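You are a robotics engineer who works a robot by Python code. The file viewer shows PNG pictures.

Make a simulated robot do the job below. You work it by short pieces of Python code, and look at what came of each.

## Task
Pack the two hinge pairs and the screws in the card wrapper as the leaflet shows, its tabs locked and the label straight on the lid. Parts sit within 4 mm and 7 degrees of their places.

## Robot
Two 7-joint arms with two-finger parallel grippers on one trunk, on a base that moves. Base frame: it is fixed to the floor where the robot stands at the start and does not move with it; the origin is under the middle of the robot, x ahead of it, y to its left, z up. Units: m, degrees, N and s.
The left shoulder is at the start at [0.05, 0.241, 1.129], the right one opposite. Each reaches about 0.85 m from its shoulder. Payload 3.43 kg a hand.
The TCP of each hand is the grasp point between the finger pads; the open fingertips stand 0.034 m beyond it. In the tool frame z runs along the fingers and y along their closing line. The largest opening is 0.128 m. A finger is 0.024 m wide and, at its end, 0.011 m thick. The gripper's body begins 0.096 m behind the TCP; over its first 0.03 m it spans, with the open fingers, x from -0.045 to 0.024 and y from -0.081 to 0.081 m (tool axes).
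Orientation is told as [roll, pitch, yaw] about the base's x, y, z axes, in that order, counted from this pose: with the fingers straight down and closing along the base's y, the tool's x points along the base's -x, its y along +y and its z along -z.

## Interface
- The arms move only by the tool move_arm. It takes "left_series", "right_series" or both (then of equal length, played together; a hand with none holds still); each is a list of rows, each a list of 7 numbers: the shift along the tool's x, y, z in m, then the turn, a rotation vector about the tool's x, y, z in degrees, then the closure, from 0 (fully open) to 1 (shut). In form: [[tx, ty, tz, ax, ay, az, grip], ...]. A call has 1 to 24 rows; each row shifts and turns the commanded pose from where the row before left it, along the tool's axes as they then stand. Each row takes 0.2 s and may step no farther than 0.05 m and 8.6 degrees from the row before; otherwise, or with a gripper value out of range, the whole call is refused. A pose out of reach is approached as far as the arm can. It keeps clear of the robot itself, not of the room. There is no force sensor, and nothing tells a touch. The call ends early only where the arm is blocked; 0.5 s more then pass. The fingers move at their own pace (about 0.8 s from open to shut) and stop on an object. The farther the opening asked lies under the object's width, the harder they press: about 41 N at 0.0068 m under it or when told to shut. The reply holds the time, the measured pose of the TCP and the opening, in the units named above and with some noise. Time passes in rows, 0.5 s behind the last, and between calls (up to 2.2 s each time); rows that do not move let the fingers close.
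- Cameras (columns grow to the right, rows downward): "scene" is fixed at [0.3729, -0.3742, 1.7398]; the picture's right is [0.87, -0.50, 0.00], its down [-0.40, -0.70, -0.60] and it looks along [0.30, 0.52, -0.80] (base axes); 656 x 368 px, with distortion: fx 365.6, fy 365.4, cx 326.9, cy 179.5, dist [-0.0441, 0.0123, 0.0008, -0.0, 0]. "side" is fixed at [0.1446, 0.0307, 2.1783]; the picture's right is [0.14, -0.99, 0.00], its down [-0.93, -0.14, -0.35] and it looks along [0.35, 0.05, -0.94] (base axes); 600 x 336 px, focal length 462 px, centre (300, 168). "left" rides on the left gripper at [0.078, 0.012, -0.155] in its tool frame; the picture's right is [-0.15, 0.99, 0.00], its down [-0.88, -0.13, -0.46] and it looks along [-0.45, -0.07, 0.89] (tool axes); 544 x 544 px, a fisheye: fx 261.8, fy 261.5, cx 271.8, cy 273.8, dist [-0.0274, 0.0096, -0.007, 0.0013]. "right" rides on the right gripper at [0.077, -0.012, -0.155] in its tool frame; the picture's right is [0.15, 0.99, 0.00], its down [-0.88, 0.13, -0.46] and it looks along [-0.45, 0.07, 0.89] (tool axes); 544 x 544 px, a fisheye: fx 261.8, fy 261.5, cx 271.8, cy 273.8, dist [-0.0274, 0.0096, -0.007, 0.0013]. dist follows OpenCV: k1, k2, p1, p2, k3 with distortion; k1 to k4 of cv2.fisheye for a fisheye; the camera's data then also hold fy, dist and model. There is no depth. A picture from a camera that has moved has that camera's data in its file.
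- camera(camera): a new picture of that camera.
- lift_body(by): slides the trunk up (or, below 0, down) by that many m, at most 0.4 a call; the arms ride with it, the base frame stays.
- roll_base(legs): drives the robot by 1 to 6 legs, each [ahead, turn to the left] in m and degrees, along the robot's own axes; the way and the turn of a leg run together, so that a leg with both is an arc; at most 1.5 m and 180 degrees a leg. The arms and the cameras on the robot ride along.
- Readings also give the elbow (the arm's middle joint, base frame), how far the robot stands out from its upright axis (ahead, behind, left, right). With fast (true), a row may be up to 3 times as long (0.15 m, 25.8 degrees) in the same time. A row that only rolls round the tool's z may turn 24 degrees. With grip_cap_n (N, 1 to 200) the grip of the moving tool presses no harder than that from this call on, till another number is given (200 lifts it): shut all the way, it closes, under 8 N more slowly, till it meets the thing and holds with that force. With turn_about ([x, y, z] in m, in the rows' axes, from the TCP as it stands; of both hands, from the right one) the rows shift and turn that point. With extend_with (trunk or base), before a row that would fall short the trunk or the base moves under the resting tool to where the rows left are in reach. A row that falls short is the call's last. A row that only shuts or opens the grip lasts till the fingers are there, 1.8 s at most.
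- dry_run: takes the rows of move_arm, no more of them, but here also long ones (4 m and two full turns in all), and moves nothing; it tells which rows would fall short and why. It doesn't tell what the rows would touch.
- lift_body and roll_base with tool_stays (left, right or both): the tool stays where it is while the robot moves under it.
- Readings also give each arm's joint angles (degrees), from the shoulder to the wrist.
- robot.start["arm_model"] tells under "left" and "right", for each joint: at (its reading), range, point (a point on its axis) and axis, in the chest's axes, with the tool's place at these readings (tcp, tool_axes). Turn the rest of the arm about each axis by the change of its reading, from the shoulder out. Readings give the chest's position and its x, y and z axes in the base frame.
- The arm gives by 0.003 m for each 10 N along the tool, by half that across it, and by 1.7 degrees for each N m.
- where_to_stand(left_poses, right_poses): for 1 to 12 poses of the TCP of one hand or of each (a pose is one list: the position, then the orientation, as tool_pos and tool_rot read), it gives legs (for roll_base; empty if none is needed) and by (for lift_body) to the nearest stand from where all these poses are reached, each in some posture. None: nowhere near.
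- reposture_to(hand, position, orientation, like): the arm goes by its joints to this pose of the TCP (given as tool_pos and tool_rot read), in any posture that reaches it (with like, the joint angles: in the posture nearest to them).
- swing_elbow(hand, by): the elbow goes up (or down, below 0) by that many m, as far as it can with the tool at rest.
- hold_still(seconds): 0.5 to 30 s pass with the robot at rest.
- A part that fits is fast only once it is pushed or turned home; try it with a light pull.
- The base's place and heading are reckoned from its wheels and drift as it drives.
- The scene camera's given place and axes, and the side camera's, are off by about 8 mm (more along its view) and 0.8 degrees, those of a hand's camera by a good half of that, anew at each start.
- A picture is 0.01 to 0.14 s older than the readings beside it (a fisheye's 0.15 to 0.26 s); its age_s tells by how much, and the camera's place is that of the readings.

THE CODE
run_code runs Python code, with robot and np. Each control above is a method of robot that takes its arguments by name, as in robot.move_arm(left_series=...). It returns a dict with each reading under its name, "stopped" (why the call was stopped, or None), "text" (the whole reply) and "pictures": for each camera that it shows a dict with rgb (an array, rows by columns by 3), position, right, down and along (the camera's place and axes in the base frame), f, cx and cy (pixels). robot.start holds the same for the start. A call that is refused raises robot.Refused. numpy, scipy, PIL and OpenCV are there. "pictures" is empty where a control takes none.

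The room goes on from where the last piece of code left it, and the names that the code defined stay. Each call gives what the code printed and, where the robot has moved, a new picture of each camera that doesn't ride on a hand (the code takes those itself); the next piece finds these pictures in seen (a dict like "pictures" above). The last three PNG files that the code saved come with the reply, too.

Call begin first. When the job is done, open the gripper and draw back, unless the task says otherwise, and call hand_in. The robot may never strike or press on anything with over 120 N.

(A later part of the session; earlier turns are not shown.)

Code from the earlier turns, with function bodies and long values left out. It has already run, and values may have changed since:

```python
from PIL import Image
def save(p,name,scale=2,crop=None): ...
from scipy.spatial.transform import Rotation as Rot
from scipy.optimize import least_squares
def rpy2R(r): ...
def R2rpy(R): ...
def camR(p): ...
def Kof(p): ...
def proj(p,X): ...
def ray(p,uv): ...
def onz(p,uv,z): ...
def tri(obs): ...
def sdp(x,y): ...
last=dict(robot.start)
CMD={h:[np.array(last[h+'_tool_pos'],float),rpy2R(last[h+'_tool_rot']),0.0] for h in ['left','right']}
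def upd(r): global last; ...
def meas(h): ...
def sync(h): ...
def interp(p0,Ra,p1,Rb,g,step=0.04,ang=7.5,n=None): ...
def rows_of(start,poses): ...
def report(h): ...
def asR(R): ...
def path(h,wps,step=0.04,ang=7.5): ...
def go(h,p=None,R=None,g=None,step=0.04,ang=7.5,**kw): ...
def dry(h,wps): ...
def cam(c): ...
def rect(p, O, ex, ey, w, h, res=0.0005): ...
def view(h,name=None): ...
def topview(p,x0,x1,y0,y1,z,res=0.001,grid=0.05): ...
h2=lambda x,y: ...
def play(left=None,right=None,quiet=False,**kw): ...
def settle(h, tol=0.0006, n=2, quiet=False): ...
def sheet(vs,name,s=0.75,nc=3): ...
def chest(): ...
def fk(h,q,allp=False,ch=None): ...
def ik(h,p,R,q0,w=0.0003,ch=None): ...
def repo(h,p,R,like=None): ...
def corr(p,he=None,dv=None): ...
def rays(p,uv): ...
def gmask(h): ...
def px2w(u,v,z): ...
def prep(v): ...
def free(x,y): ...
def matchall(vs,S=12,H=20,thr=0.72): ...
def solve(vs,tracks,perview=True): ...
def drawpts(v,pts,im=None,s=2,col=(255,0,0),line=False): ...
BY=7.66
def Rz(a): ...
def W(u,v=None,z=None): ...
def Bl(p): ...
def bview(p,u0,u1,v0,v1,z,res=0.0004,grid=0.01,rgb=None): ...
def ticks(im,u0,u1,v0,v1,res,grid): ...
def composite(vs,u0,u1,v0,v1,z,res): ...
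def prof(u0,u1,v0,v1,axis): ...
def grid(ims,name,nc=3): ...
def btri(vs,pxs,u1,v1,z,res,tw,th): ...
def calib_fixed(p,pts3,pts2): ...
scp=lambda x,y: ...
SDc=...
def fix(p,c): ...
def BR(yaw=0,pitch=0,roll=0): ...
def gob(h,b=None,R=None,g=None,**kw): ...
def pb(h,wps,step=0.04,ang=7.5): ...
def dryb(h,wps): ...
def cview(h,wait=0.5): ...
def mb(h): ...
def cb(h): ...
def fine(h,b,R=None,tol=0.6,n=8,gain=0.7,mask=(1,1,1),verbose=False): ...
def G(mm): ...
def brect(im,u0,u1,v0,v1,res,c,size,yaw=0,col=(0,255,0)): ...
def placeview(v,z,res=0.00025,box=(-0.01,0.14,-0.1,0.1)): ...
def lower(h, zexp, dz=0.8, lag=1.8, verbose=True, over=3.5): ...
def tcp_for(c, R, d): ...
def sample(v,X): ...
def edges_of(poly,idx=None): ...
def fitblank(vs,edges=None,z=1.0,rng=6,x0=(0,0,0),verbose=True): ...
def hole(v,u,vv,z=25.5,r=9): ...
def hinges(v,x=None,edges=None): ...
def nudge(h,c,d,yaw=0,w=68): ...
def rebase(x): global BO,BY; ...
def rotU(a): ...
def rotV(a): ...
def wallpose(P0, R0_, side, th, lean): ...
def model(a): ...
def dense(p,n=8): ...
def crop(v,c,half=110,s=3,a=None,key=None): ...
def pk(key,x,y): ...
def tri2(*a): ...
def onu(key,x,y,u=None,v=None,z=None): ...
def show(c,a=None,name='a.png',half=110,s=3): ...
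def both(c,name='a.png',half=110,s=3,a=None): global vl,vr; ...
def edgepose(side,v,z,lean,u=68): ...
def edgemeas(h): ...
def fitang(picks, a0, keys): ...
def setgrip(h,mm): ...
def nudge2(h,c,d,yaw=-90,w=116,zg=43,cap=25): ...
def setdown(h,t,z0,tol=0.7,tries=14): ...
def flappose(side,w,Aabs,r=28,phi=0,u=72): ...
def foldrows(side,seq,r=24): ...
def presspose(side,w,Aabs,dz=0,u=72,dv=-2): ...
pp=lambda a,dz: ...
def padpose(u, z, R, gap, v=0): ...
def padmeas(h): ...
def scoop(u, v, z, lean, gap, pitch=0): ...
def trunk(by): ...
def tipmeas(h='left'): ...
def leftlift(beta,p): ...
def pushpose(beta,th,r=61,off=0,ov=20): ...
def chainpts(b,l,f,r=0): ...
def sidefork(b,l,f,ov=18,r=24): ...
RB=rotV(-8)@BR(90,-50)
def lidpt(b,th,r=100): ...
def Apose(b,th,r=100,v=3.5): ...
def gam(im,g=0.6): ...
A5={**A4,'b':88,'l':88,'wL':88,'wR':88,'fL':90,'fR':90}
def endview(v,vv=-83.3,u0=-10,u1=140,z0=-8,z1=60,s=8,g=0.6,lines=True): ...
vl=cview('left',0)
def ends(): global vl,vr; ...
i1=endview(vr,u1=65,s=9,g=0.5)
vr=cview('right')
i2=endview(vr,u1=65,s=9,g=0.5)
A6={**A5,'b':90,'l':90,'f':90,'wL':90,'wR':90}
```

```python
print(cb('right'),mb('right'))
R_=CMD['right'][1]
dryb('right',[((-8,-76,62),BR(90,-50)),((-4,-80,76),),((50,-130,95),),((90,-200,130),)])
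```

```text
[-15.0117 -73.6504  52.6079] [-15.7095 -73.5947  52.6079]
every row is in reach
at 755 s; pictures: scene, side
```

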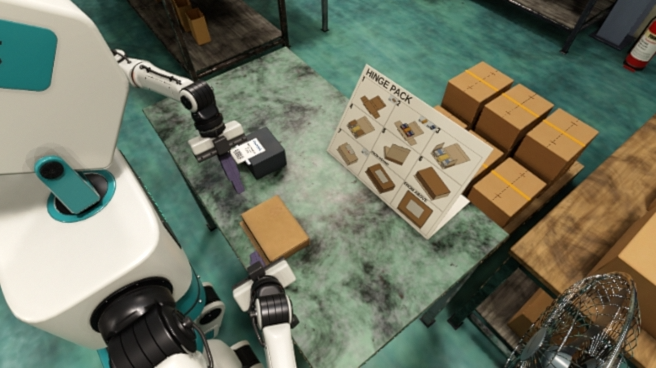

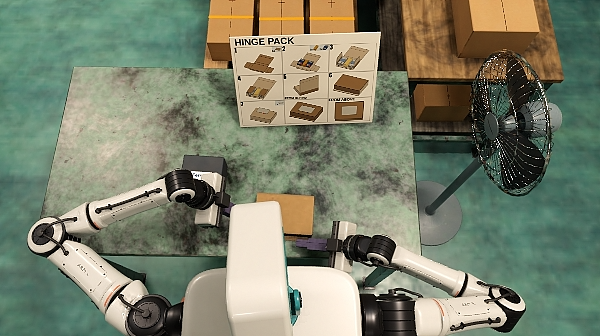

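```python
ok=play(right=pb('right',[((-8,-76,62),BR(90,-50)),((-4,-80,78),),((50,-130,100),),((90,-200,130),)],step=0.02))
assert ok
LV=[]
setgrip('left',100)
for b,R in(((110,150,160),BR(-90,-25)),((130,260,150),BR(0,-10)),((60,330,130),BR(-90,-45))):
    print(b);dryb('left',[((cb('left')[0],cb('left')[1],170),),(b,R)])
```

```text
right pos [ 0.5108 -0.0714  0.9828] rot [  0.6 -49.8  94.2] gap 0.0001 err mm [-1.2  1.2  2. ] deg [-0.2  0.4  0.1] J [21.1, 79.4, -29.6, 119.9, -59.2, 59.9, 116.3]
(110, 150, 160)
every row is in reach
(130, 260, 150)
every row is in reach
(60, 330, 130)
every row is in reach
at 759 s; pictures: scene, side
```

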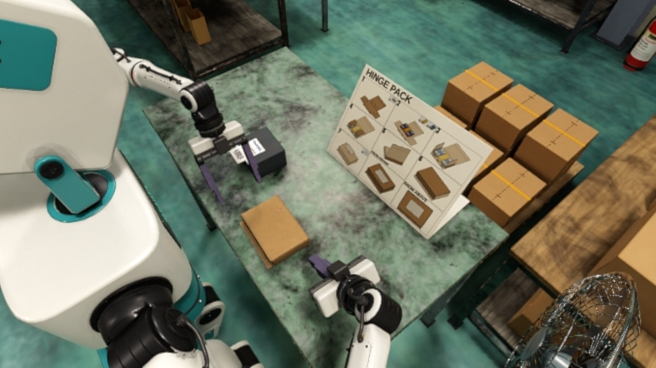

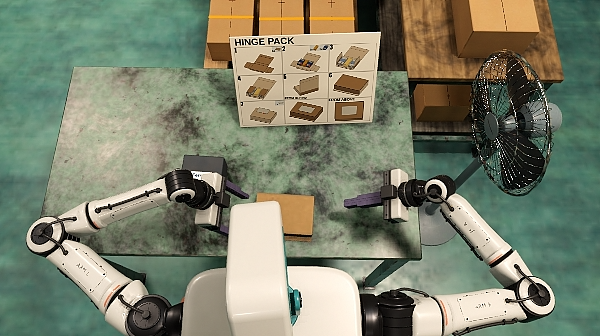

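```python
LV=[]
for b,R in(((110,135,140),BR(-90,-25)),((70,290,135),BR(-90,-60)),((150,255,150),BR(0,-40))):
    ok=play(left=pb('left',[((cb('left')[0],cb('left')[1],165),),((b[0],b[1],165),R),(b,)]))
    if not ok: break
    LV.append(cview('left'))
grid([crop(v,(115,250,68),100,3,None,'L%d'%i) for i,v in enumerate(LV)],'a.png',2)
```

```text
left pos [0.5065 0.2645 0.9888] rot [  0.  -25.2 -85.5] gap 0.1001 err mm [ 1.2  1.6 -2. ] deg [-0.2 -0.  -0.1] J [77.4, 51.7, -75.3, 113.8, 99.0, -76.5, -34.7]
left pos [0.4519 0.4144 0.9885] rot [  0.3 -60.2 -85.5] gap 0.1001 err mm [-1.2  0.1  2.7] deg [-0.2 -0.2  0.2] J [58.1, 81.5, -72.5, 97.5, 146.1, -73.4, -96.3]
left pos [0.5362 0.3859 1.0007] rot [  0.  -40.2   4.7] gap 0.1001 err mm [ 0.5  0.2 -0.1] deg [ 0.  -0.2  0.1] J [60.4, 66.6, -64.1, 138.0, 45.0, -79.3, 65.0]
at 767 s; pictures: scene, side, a.png
```

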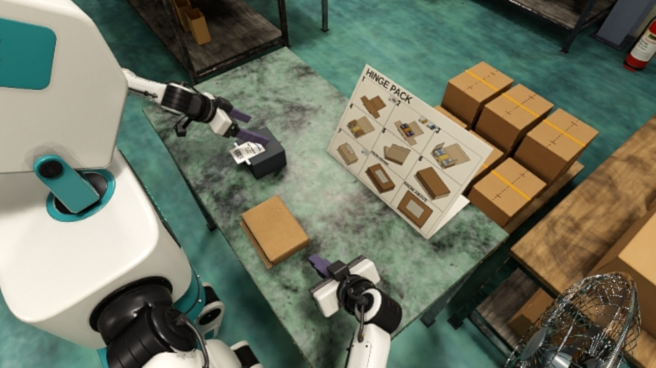

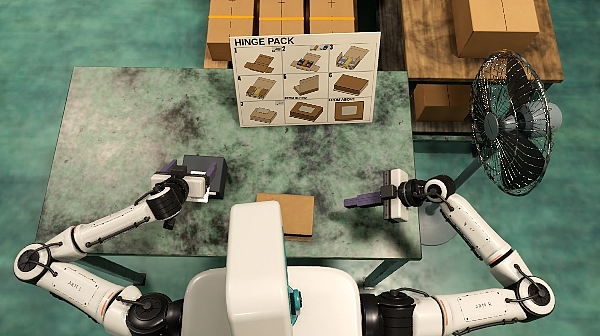

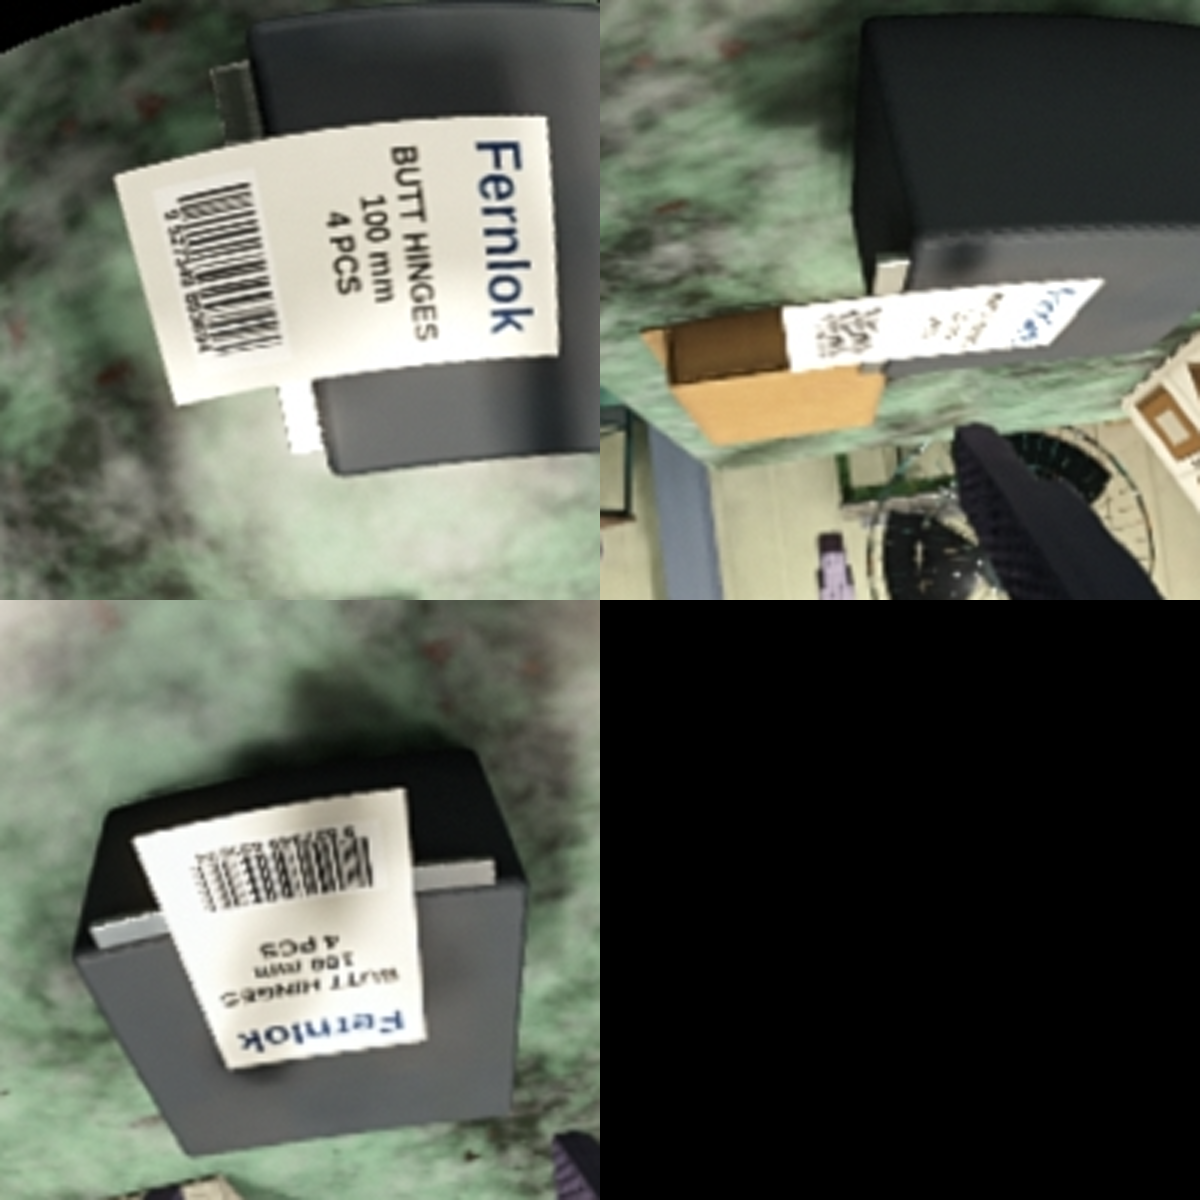

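```python
PK={'NL':[('L0',114,177),('L1',181,308),('L2',404,188)],'NR':[('L0',176,406),('L1',190,371),('L2',133,238)],'FL':[('L0',546,117),('L1',504,278),('L2',426,438)],'FR':[('L0',558,355),('L1',452,343),('L2',229,468)],
'barL':[('L0',211,68),('L1',276,262),('L2',494,259)],'barR':[('L0',291,453),('L2',90,326)]}
def tri3(picks,x0=(110,250,68)):
    obs=[pk(*p) for p in picks]
    s=least_squares(lambda x:np.concatenate([proj(v,W(x/1000))[0]-uv for v,uv in obs]),np.array(x0,float))
    return s.x,s.fun
LC={}
for k,p in PK.items():
    LC[k],r_=tri3(p);print(k,np.round(LC[k],1),np.round(r_,1))
print([round(np.linalg.norm(LC[a]-LC[b]),1) for a,b in(('NL','NR'),('FL','FR'),('NL','FL'),('NR','FR'))])
```

```text
NL [ 79.1 277.6  75.1] [-0.4 -0.5  0.4 -0.1 -0.5 -0. ]
NR [ 78.7 217.3  75.3] [-0.2 -0.1  0.5  0.  -0.2 -0.1]
FL [169.7 277.   75. ] [-0.3 -0.4  0.3 -0.  -0.6  0.2]
FR [169.7 216.7  75.2] [ 0.4 -0.3 -0.8 -0.1 -0.1  0.2]
barL [103.6 297.5  73.9] [-0.5 -0.2  0.6 -0.1 -0.4 -0. ]
barR [102.8 197.5  73.7] [ 0.   0.1  0.1 -0. ]
[np.float64(60.3), np.float64(60.3), np.float64(90.7), np.float64(91.0)]
at 767 s; pictures: none, as the robot has not moved
```

```python
def Rhor(head,pitch,yup=True):
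    # fingers along heading (deg from +u), dipping by pitch; closing line in the vertical plane
    h,p=np.radians(head),np.radians(pitch)
    z=np.array([np.cos(h)*np.cos(p),np.sin(h)*np.cos(p),-np.sin(p)]);y=np.array([np.cos(h)*np.sin(p),np.sin(h)*np.sin(p),np.cos(p)])*(1 if yup else -1)
    return Rz(BY)@np.c_[np.cross(y,z),y,z]
c,C=chest()
for yup in(True,False):
    print('yup',yup,np.round(Rz(BY).T@Rhor(0,0,yup)[:,0],2))
    dryb('left',[((120,280,190),),((60,260,150),Rhor(0,0,yup)),((20,247,75),),((64.5,247,75),),((50,247,110),),((72,150,120),Rhor(-90,18,yup)),((72,58,68),)])
    q=last['left_joint angles']
    for b,R in(((60,260,150),Rhor(0,0,yup)),((20,247,75),Rhor(0,0,yup)),((64.5,247,75),Rhor(0,0,yup)),((72,150,120),Rhor(-90,18,yup)),((72,58,68),Rhor(-90,18,yup))):
        q,e,er=ik('left',W(np.array(b)/1000),R,q);p_,R_,pts=fk('left',q,True)
        print(b,np.round(q),round(e*1000,1),round(er,1),'wrist',np.round(Bl(pts[5])*1000),'elbow',np.round(Bl(pts[3])*1000))
Image.fromarray(bview(fix(seen['side'],SDc),-0.12,0.25,-0.2,0.5,0.0,res=0.0006,grid=0.05)).save('a.png')
Image.fromarray(bview(LV[1],-0.12,0.15,0.05,0.45,0.0,res=0.0004,grid=0.01)).save('b.png')
```

```text
yup True [-0.  1.  0.]
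left hand would fall short: row 2, 3, 4, 5, 6, 7 (row 2: joint 4 at its end (1 is at the shoulder); short by 0.075 m and 98.0 degrees; another posture of the arm reaches the last pose; with extend_with the robot looks for a place from which the rows are in reach)
(60, 260, 150) [  32.   76. -101.  143.  -72.  -80.   23.] 3.5 1.1 wrist [-175.  261.  142.] elbow [-232.  525.  273.]
(20, 247, 75) [  23.   67. -106.  132.  -82.  -88.   26.] 0.0 0.0 wrist [-216.  247.   75.] elbow [-228.  507.  225.]
(64.5, 247, 75) [  28.   65. -102.  130.  -75.  -83.   26.] 0.0 0.0 wrist [-172.  247.   75.] elbow [-212.  505.  224.]
(72, 150, 120) [ 51.  70. -74. 107. -30.  54.  -7.] 0.0 0.0 wrist [ 72. 374. 193.] elbow [-177.  518.  282.]
(72, 58, 68) [ 49.  56. -80. 107. -38.  40.  -4.] 0.0 0.0 wrist [ 72. 282. 141.] elbow [-130.  484.  236.]
yup False [ 0. -1.  0.]
left hand would fall short: row 2, 3, 4, 5, 6 (row 2: joint 4 at its end (1 is at the shoulder); short by 0.074 m and 97.0 degrees; another posture of the arm reaches the last pose; with extend_with the robot looks for a place from which the rows are in reach)
(60, 260, 150) [  7.  76. -75. 143. 106.  74.  21.] 3.5 1.1 wrist [-175.  261.  142.] elbow [-262.  523.  262.]
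(20, 247, 75) [  0.  67. -81. 132.  94.  79.  25.] 0.0 0.0 wrist [-216.  247.   75.] elbow [-274.  505.  219.]
(64.5, 247, 75) [  6.  65. -77. 130. 102.  74.  24.] 0.0 0.0 wrist [-172.  247.   75.] elbow [-258.  501.  210.]
(72, 150, 120) [ 36.  67. -56. 107. 142. -57.  -1.] 0.0 0.0 wrist [ 72. 374. 193.] elbow [-188.  512.  254.]
(72, 58, 68) [ 37.  54. -64. 107. 131. -45.   4.] 0.0 0.0 wrist [ 72. 282. 141.] elbow [-150.  476.  203.]
at 767 s; pictures: scene, side, a.png, b.png
```

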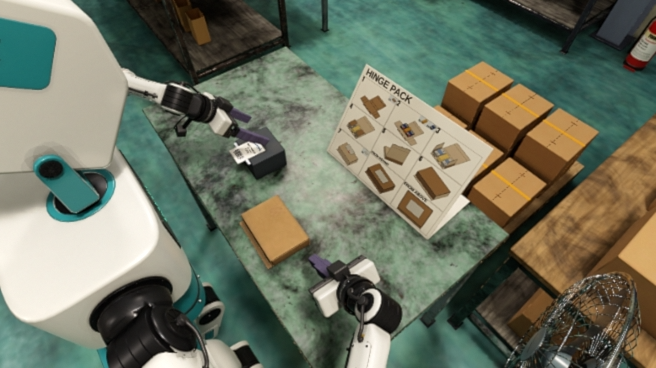

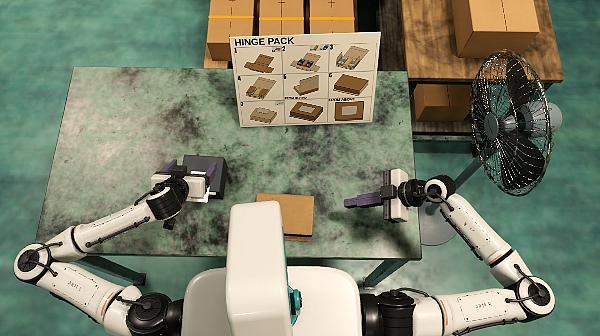

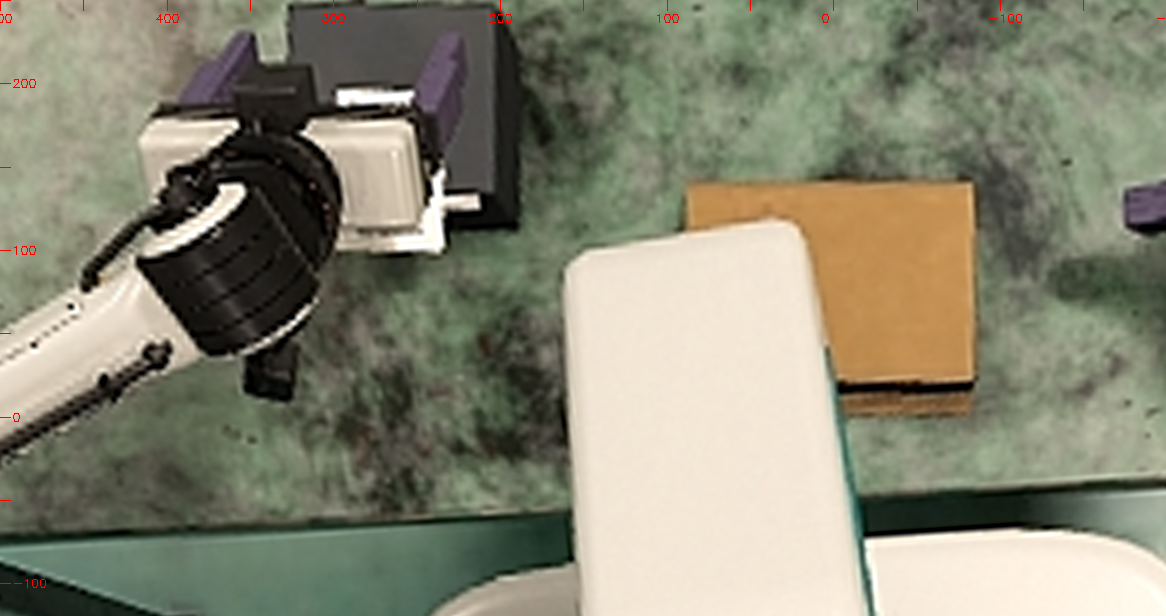

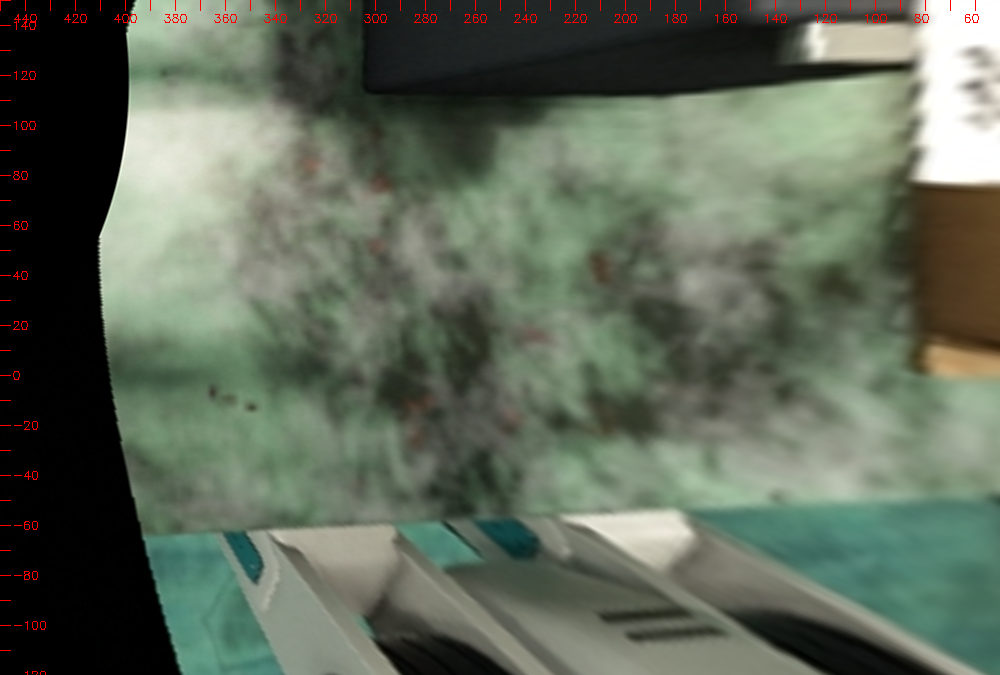

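```python
RG=Rhor(-0.4,2,True)
dryb('left',[((150,340,170),),((100,400,150),RG),((20,340,110),),((20,247,100),),((20,247,76),),((64.5,247,76),)])
q=last['left_joint angles']
for b,R in(((150,340,170),CMD['left'][1]),((100,400,150),RG),((20,340,110),RG),((20,247,100),RG),((64.5,247,76),RG)):
    q,e,er=ik('left',W(np.array(b)/1000),R,q);p_,R_,pts=fk('left',q,True)
    print(b,np.round(q),round(e*1000,1),round(er,1),'wrist',np.round(Bl(pts[5])*1000),'elbow',np.round(Bl(pts[3])*1000))
dryb('right',[((70,-100,140),),((60,60,125),BR(90,-55))])
```

```text
left hand would fall short: row 2 (row 2: joint 4 at its end (1 is at the shoulder); short by 0.052 m and 64.0 degrees; another posture of the arm reaches the last pose; with extend_with the robot looks for a place from which the rows are in reach)
(150, 340, 170) [ 61.  84. -61. 133.  58. -65.  51.] 0.0 0.0 wrist [ -2. 340. 351.] elbow [-229.  536.  340.]
(100, 400, 150) [ 32.  98. -88. 131. -73. -58.  54.] 0.0 0.0 wrist [-136.  402.  158.] elbow [-292.  535.  378.]
(20, 340, 110) [ 21.  90. -99. 136. -84. -77.  44.] 0.0 0.0 wrist [-216.  342.  118.] elbow [-277.  537.  339.]
(20, 247, 100) [ 18.  71. -99. 139. -80. -84.  23.] 0.0 0.0 wrist [-216.  249.  108.] elbow [-245.  516.  243.]
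(64.5, 247, 76) [ 23.  67. -96. 132. -74. -79.  25.] 0.0 0.0 wrist [-171.  249.   84.] elbow [-226.  508.  227.]
every row is in reach
at 767 s; pictures: scene, side
```

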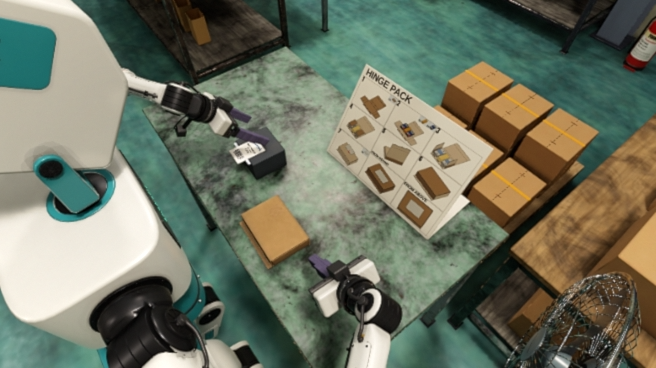

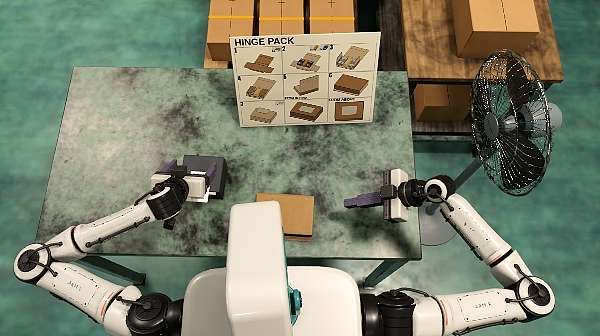

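```python
setgrip('left',24)
wp=[((160,340,170),),((170,460,150),),((140,460,140),RG),((20,370,110),),((20,247,100),)]
r=dryb('left',wp)
if 'every row is in reach' in r['text']:
    ok=play(left=pb('left',wp));print(ok)
```

```text
every row is in reach
left pos [0.4036 0.3679 0.9521] rot [ 88.   -0.2 -85.7] gap 0.0245 err mm [-3.1  0.5  1.3] deg [-0.2 -0.   0.1] J [23.1, 70.8, -105.5, 138.9, -80.3, -86.2, 23.2]
True
at 775 s; pictures: scene, side
```

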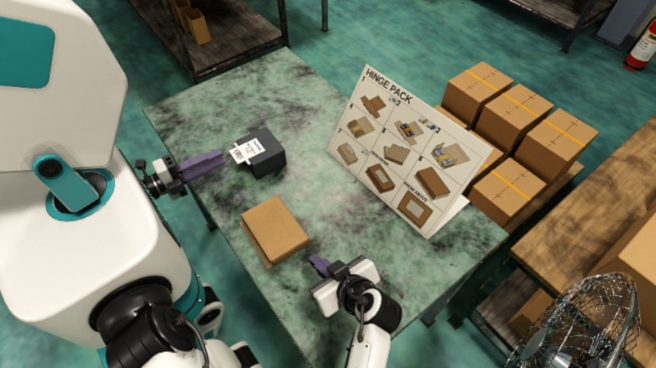

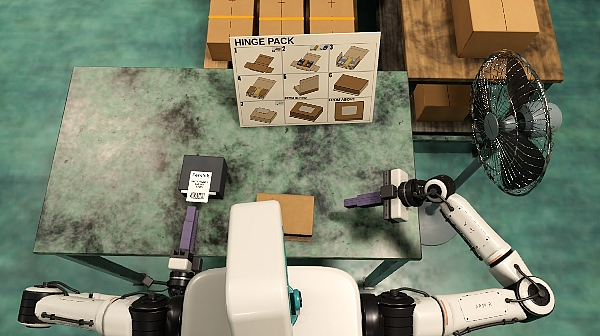

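```python
setgrip('right',128)
wp=[((70,-100,140),),((70,60,125),BR(90,-58)),((70,110,90),)]
r=dryb('right',wp)
if 'every row is in reach' in r['text']: play(right=pb('right',wp))
play(left=pb('left',[((20,247.3,78),),((35,247.3,76.5),)],step=0.012))
fine('left',(35,247.3,76.2),tol=0.7,n=4)
vr=cview('right');vl=cview('left',0)
grid([gam(crop(vr,(40,247,60),100,3,None,'r1')),crop(vl,(90,247,75),100,3,None,'l1')],'a.png',2)
Image.fromarray(endview(vr,235,-100,200,-10,160,s=4,lines=False)).save('b.png')
```

```text
every row is in reach
right pos [0.4675 0.2332 0.9408] rot [  0.4 -57.9  94.4] gap 0.1279 err mm [ 0.1 -1.6  0. ] deg [-0.1  0.2  0.2] J [36.2, 26.1, -57.9, 115.4, -114.4, 53.8, 159.0]
left pos [0.4201 0.3704 0.9286] rot [ 88.   -0.2 -85.9] gap 0.0245 err mm [-1.5  1.5  1.3] deg [-0.2 -0.  -0.1] J [26.0, 68.3, -105.8, 133.9, -77.8, -85.1, 25.8]
left at [ 34.6 247.   75.8] cmd [ 36.  246.2  75.4] rot err [0.2 0.  0.1] iters 1
at 782 s; pictures: scene, side, a.png, b.png
```

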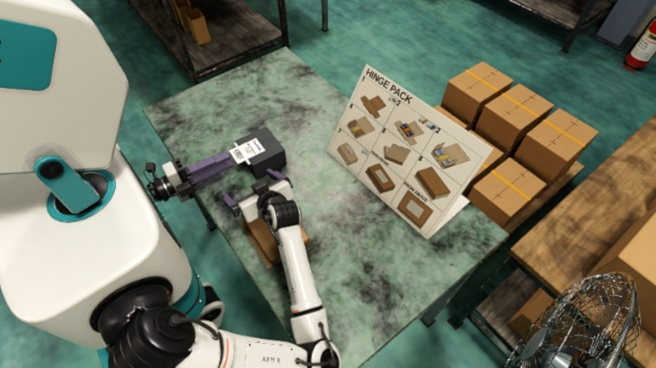

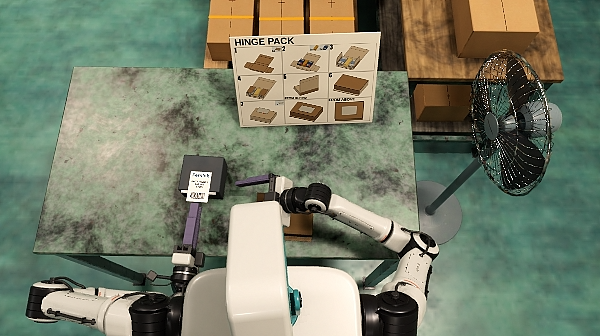

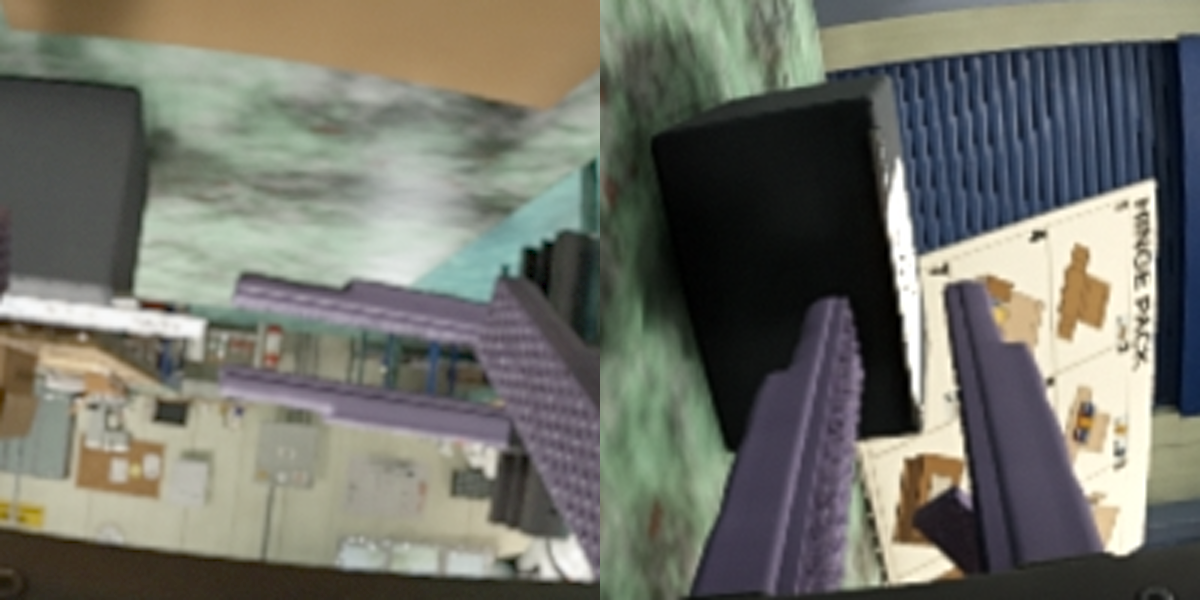

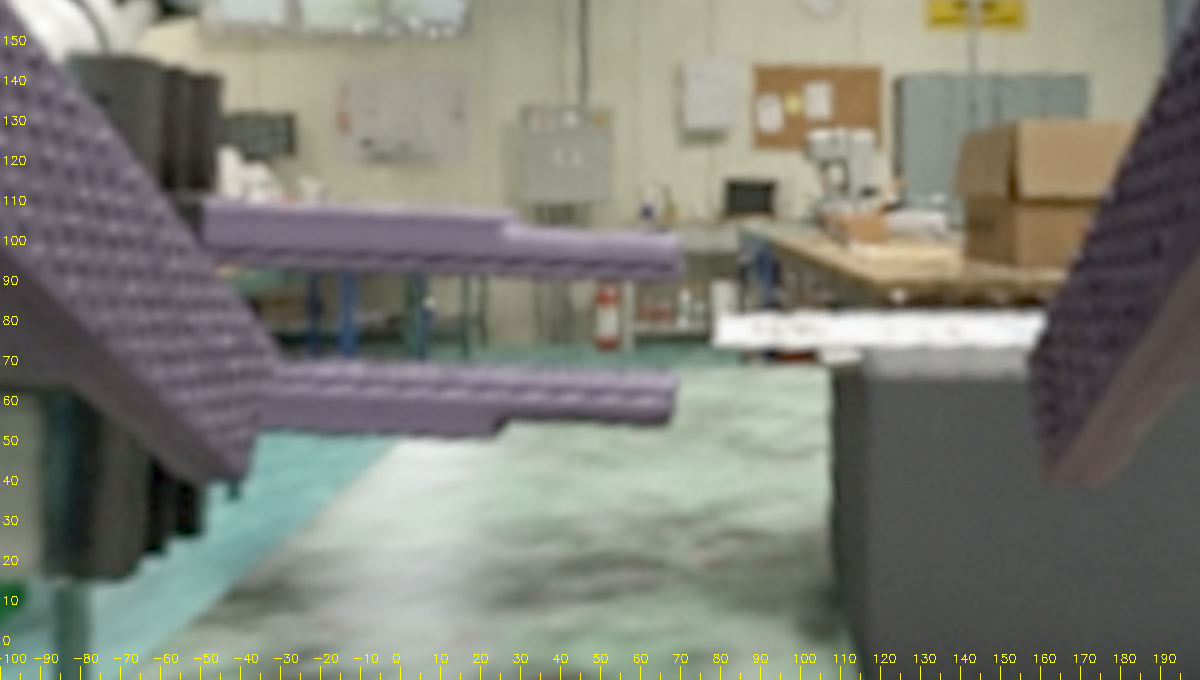

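```python
play(left=pb('left',[((64.5,246.5,75.4),)],step=0.008))
fine('left',(64,247.2,75.8),tol=0.7,n=4)
setgrip('left',10)
vr=cview('right');vl=cview('left',0)
print(mb('left'))
grid([gam(crop(vr,(80,247,70),50,6,None,'r1')),crop(vl,(90,247,75),50,6,None,'l1')],'a.png',2)
Image.fromarray(endview(vr,247,30,180,50,100,s=8,lines=False,g=1)).save('b.png')
```

```text
left pos [0.4499 0.3721 0.9262] rot [ 88.   -0.2 -85.9] gap 0.0245 err mm [-1.2  1.6  0. ] deg [-0.2 -0.  -0.1] J [28.7, 67.0, -102.6, 131.9, -72.8, -81.6, 26.0]
left at [ 64.6 247.4  75.5] cmd [ 64.9 245.8  75.7] rot err [0.2 0.  0.1] iters 1
[ 64.5678 247.4392  75.5079]
at 785 s; pictures: scene, side, a.png, b.png
```

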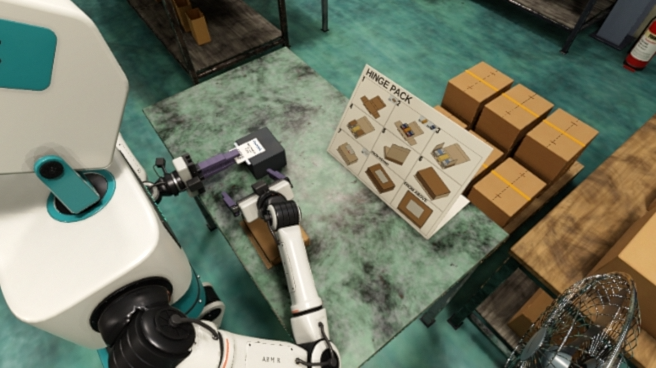

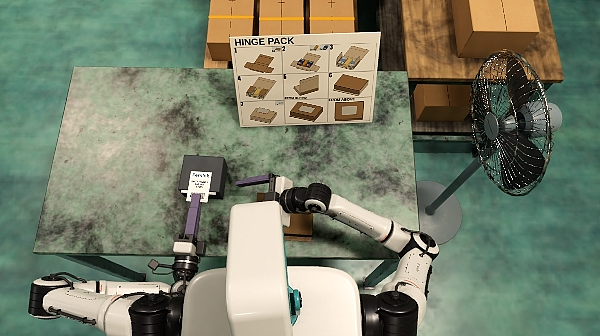

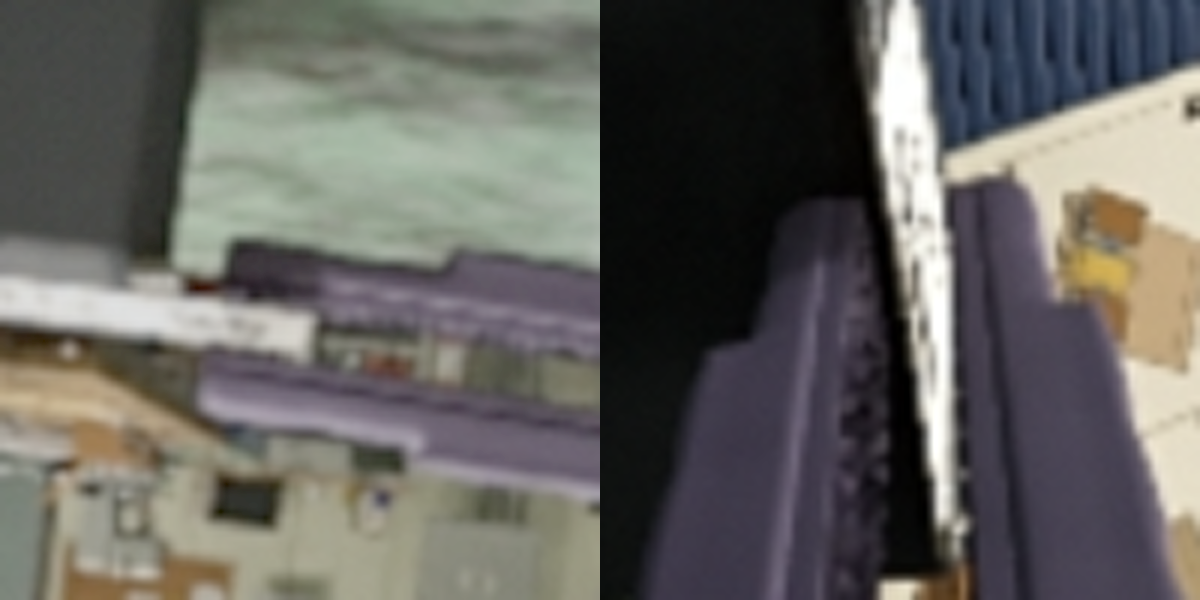

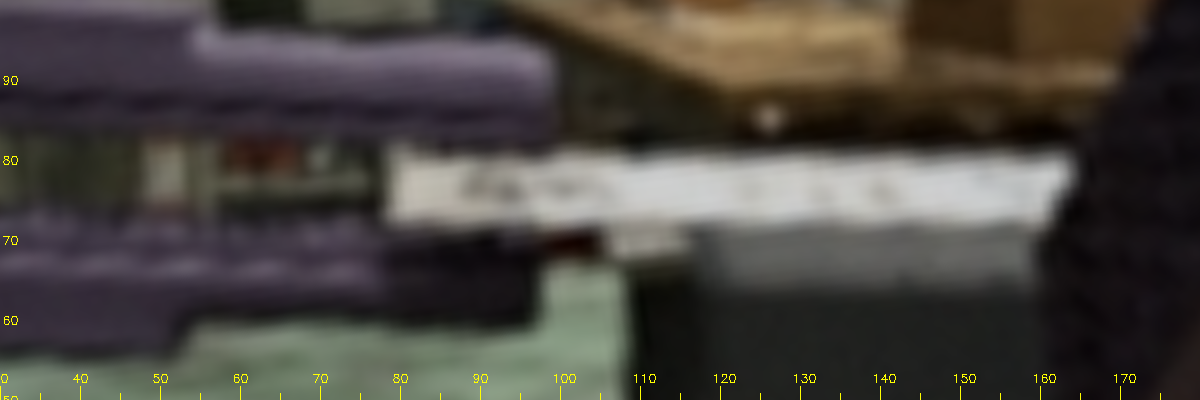

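```python
def lab(name='b.png',vv=247,u0=30,u1=190,z0=45,z1=125):
    global vr,vl
    vr=cview('right');vl=cview('left',0)
    return endview(vr,vv,u0,u1,z0,z1,s=7,lines=False,g=0.8)
go('left',g=1.0,quiet=True);go('left',quiet=True)
print(last['left_finger_gap'],mb('left'))
GRIP0=meas('left')
i1=lab()
b=cb('left');play(left=pb('left',[(b+[0,0,6],)],step=0.002))
i2=lab();print(mb('left'))
grid([i1,i2],'b.png',1)
grid([gam(crop(vr,(110,247,70),50,6,None,'r1')),crop(vl,(110,247,75),50,6,None,'l1')],'a.png',2)
```

```text
0.0 [ 64.2369 247.0643  75.9079]
left pos [0.4504 0.3709 0.9316] rot [ 87.8   0.1 -85.9] gap 0.0 err mm [-1.2  1.1 -0.9] deg [ 0.1  0.2 -0.1] J [28.8, 67.4, -102.4, 133.3, -72.5, -81.6, 24.7]
[ 63.7305 247.0043  80.9079]
at 788 s; pictures: scene, side, b.png, a.png
```

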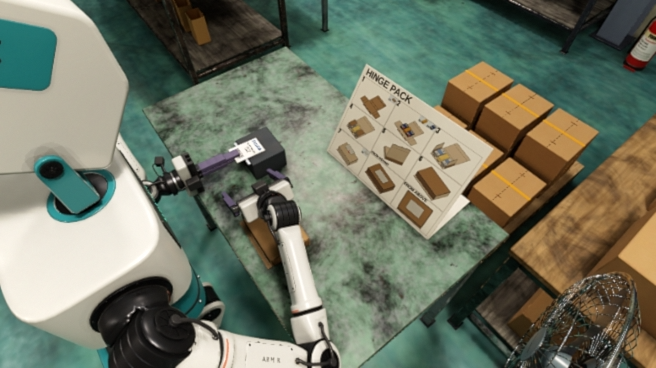

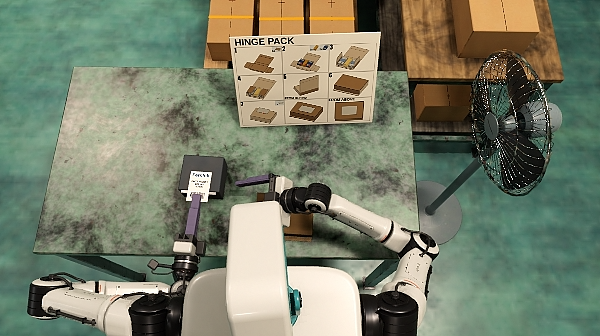

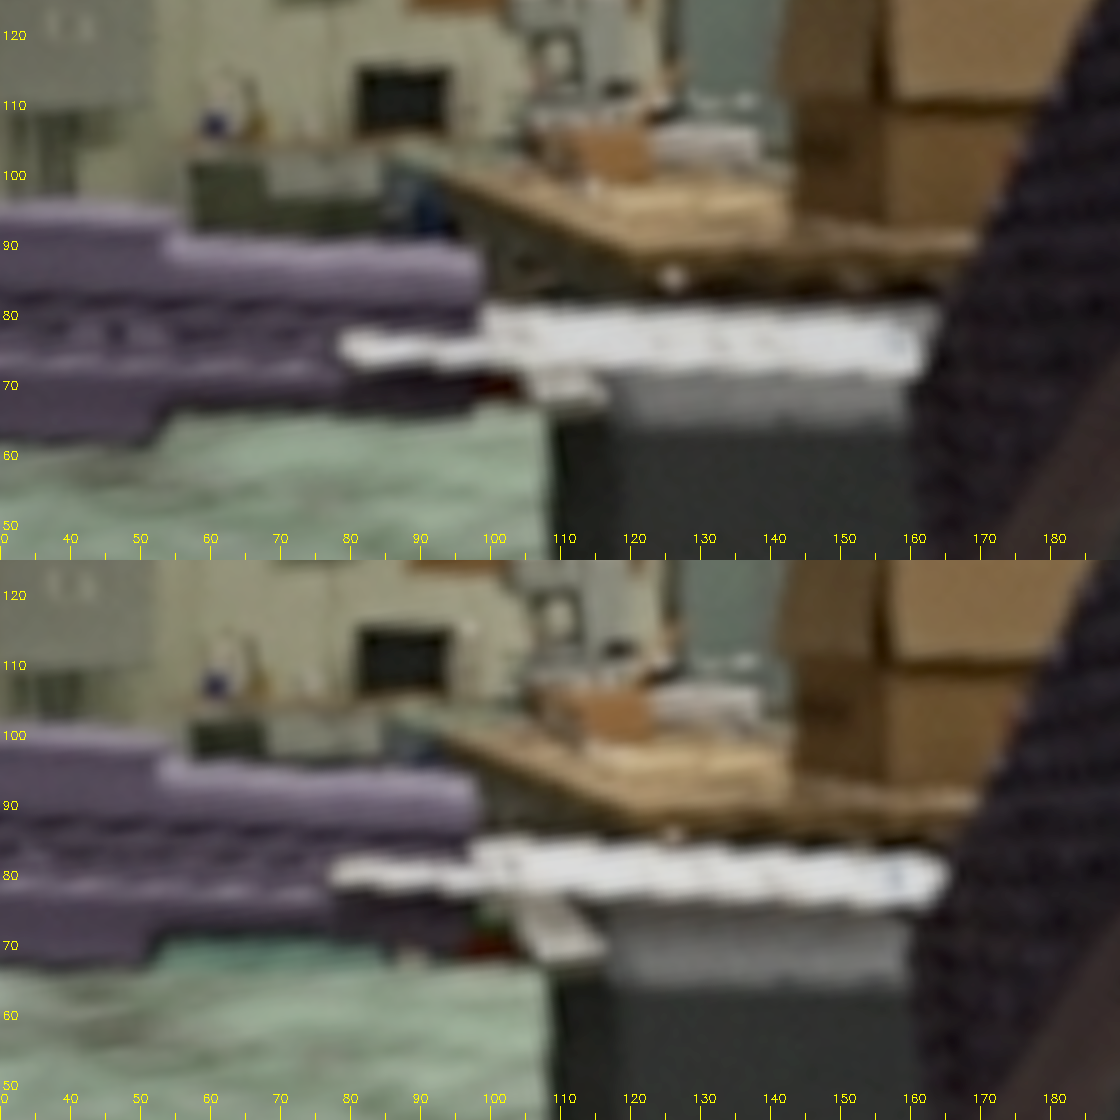

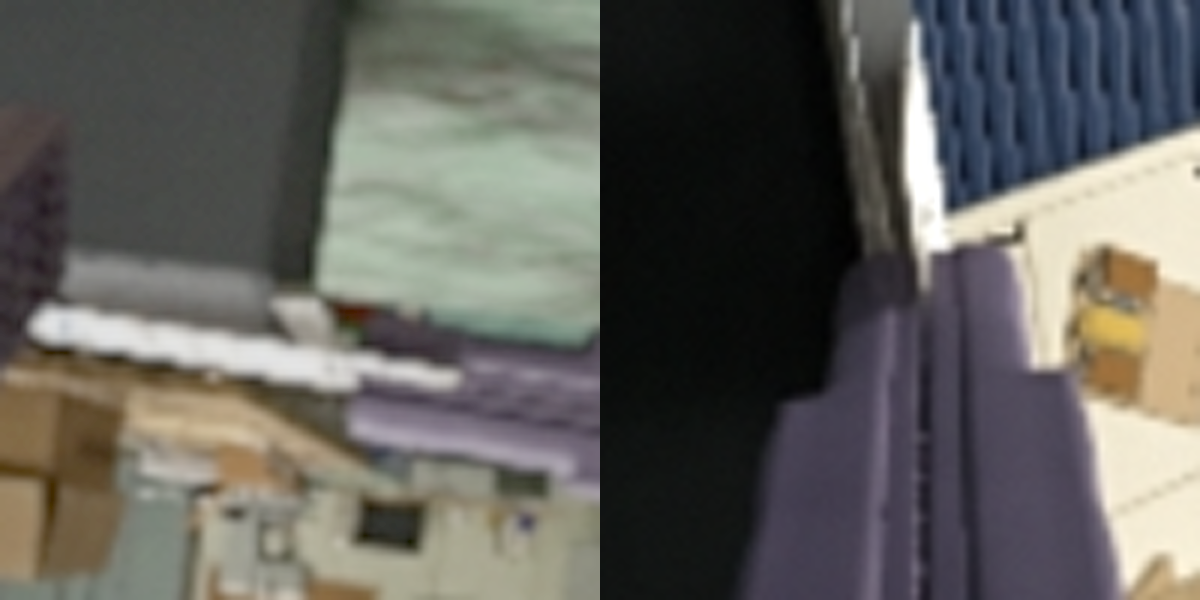

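```python
b=cb('left');play(left=pb('left',[(b+[0,0,10],),(b+[-15,0,28],)],step=0.008))
i2=lab(u0=10,u1=180,z0=55,z1=135);print(mb('left'))
grid([i2],'b.png',1)
grid([gam(crop(vr,(100,247,90),50,6,None,'r1')),crop(vl,(110,247,105),75,4,None,'l1')],'a.png',2)
```

```text
left pos [0.4346 0.3693 0.9594] rot [ 87.8   0.1 -85.9] gap 0.0 err mm [-2.   0.7 -1.1] deg [ 0.1  0.2 -0.1] J [27.8, 71.1, -102.7, 139.8, -73.7, -82.4, 21.8]
[ 48.1603 246.7414 108.3079]
at 790 s; pictures: scene, side, b.png, a.png
```

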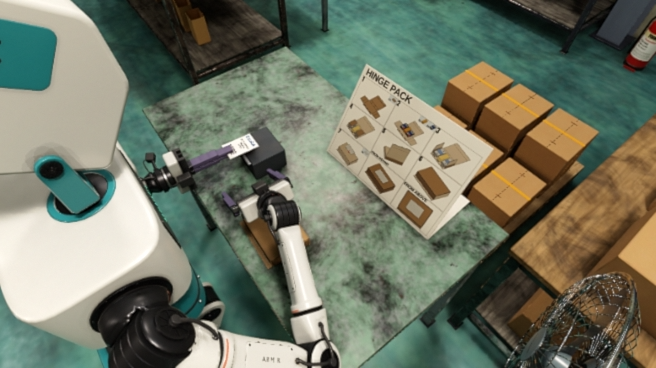

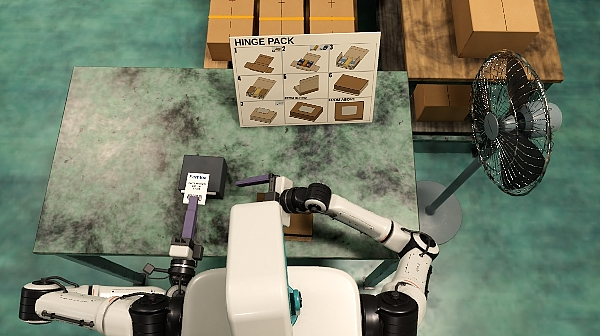

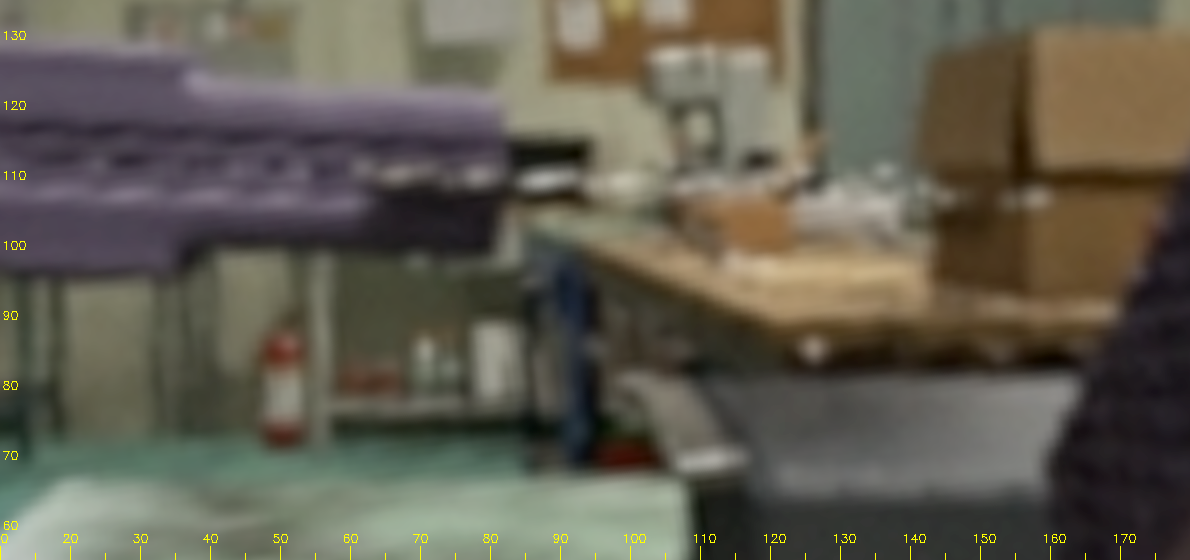

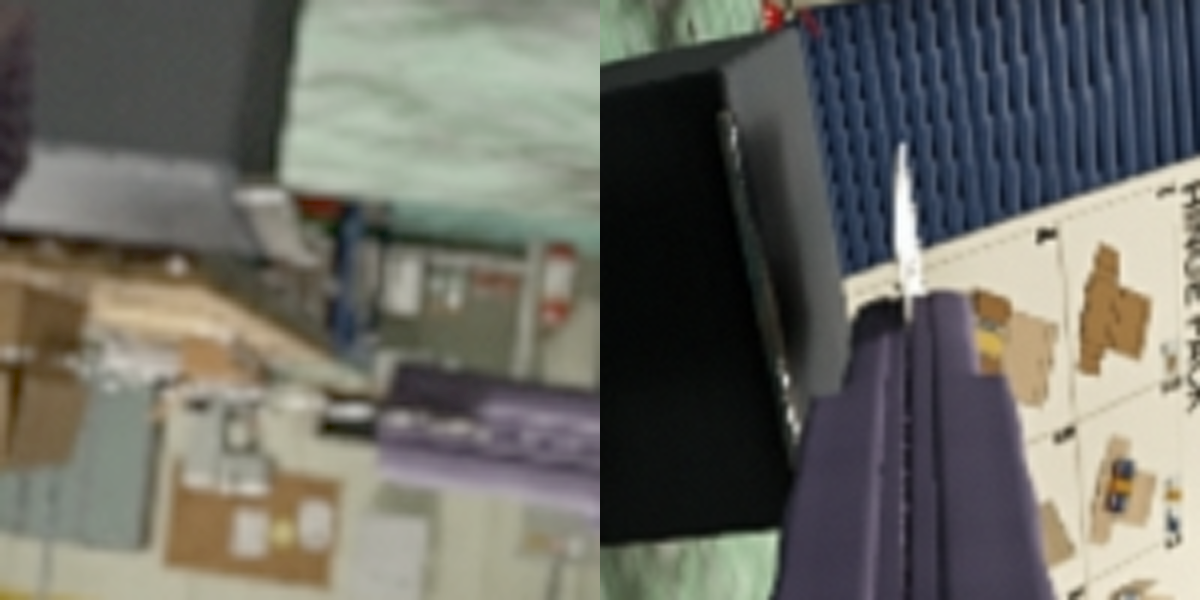

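```python
ok=play(right=pb('right',[((70,60,125),),((75,-120,140),BR(90,-30))]));assert ok
RL=Rhor(-90,16)
wp=[((72,247,115),),((90,230,135),Rhor(-45,8)),((72,160,135),RL),((72,57,125),),((72,57,85),)]
r=dryb('left',wp);r2=dryb('right',[((72,-25,110),BR(90,0))])
if 'every row is in reach' in r['text']:
    ok=play(left=pb('left',wp,step=0.025,ang=6));print(ok)
```

```text
right pos [0.492  0.0055 0.9887] rot [  0.2 -29.9  94.3] gap 0.1279 err mm [ 1.3 -0.5 -2.1] deg [-0.1  0.2 -0.2] J [49.0, 56.7, -45.9, 129.9, -90.4, 81.6, 158.5]
every row is in reach
every row is in reach
left pos [0.4702 0.184  0.9364] rot [  73.9    0.  -175.3] gap 0.0 err mm [-3.4  1.8  0.6] deg [0.1 0.  0.1] J [13.9, 40.3, -29.9, 108.7, -70.3, 63.6, 17.7]
True
at 800 s; pictures: scene, side
```

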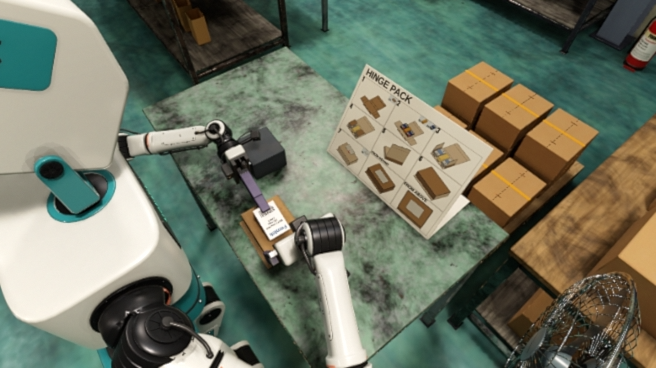

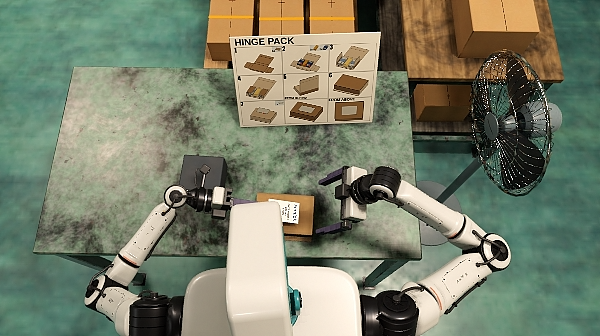

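```python
print('elbow',np.round(Bl(last['left_elbow'])*1000))
ok=play(right=pb('right',[((72,-60,135),BR(90,-5)),((72,-15,112),)]));assert ok
play(left=pb('left',[((73,56,76),)],step=0.005))
fine('left',(72.3,56.1,72),tol=0.7,n=5)
vr=cview('right');vl=cview('left',0)
Image.fromarray(bview(vr,-0.01,0.15,-0.1,0.1,0.0355,res=0.000167,grid=0.01)).save('a.png')
save(vl['rgb'],'l.png')
```

```text
elbow [-196.  423.  123.]
right pos [0.4794 0.1093 0.9632] rot [ 0.2 -4.6 94.4] gap 0.1279 err mm [ 0.  -1.1  0.4] deg [-0.4  0.2 -0.1] J [129.8, 7.4, -131.9, 114.4, -57.0, 43.1, 172.9]
left pos [0.4721 0.1818 0.9268] rot [  73.9    0.  -175.3] gap 0.0 err mm [-2.6  0.6  0. ] deg [0.1 0.  0.1] J [13.8, 39.4, -30.1, 107.1, -70.6, 63.9, 16.4]
left at [72.6 56.  72.6] cmd [73.  54.9 72.5] rot err [-0.1 -0.  -0.2] iters 4
at 806 s; pictures: scene, side, a.png, l.png
```

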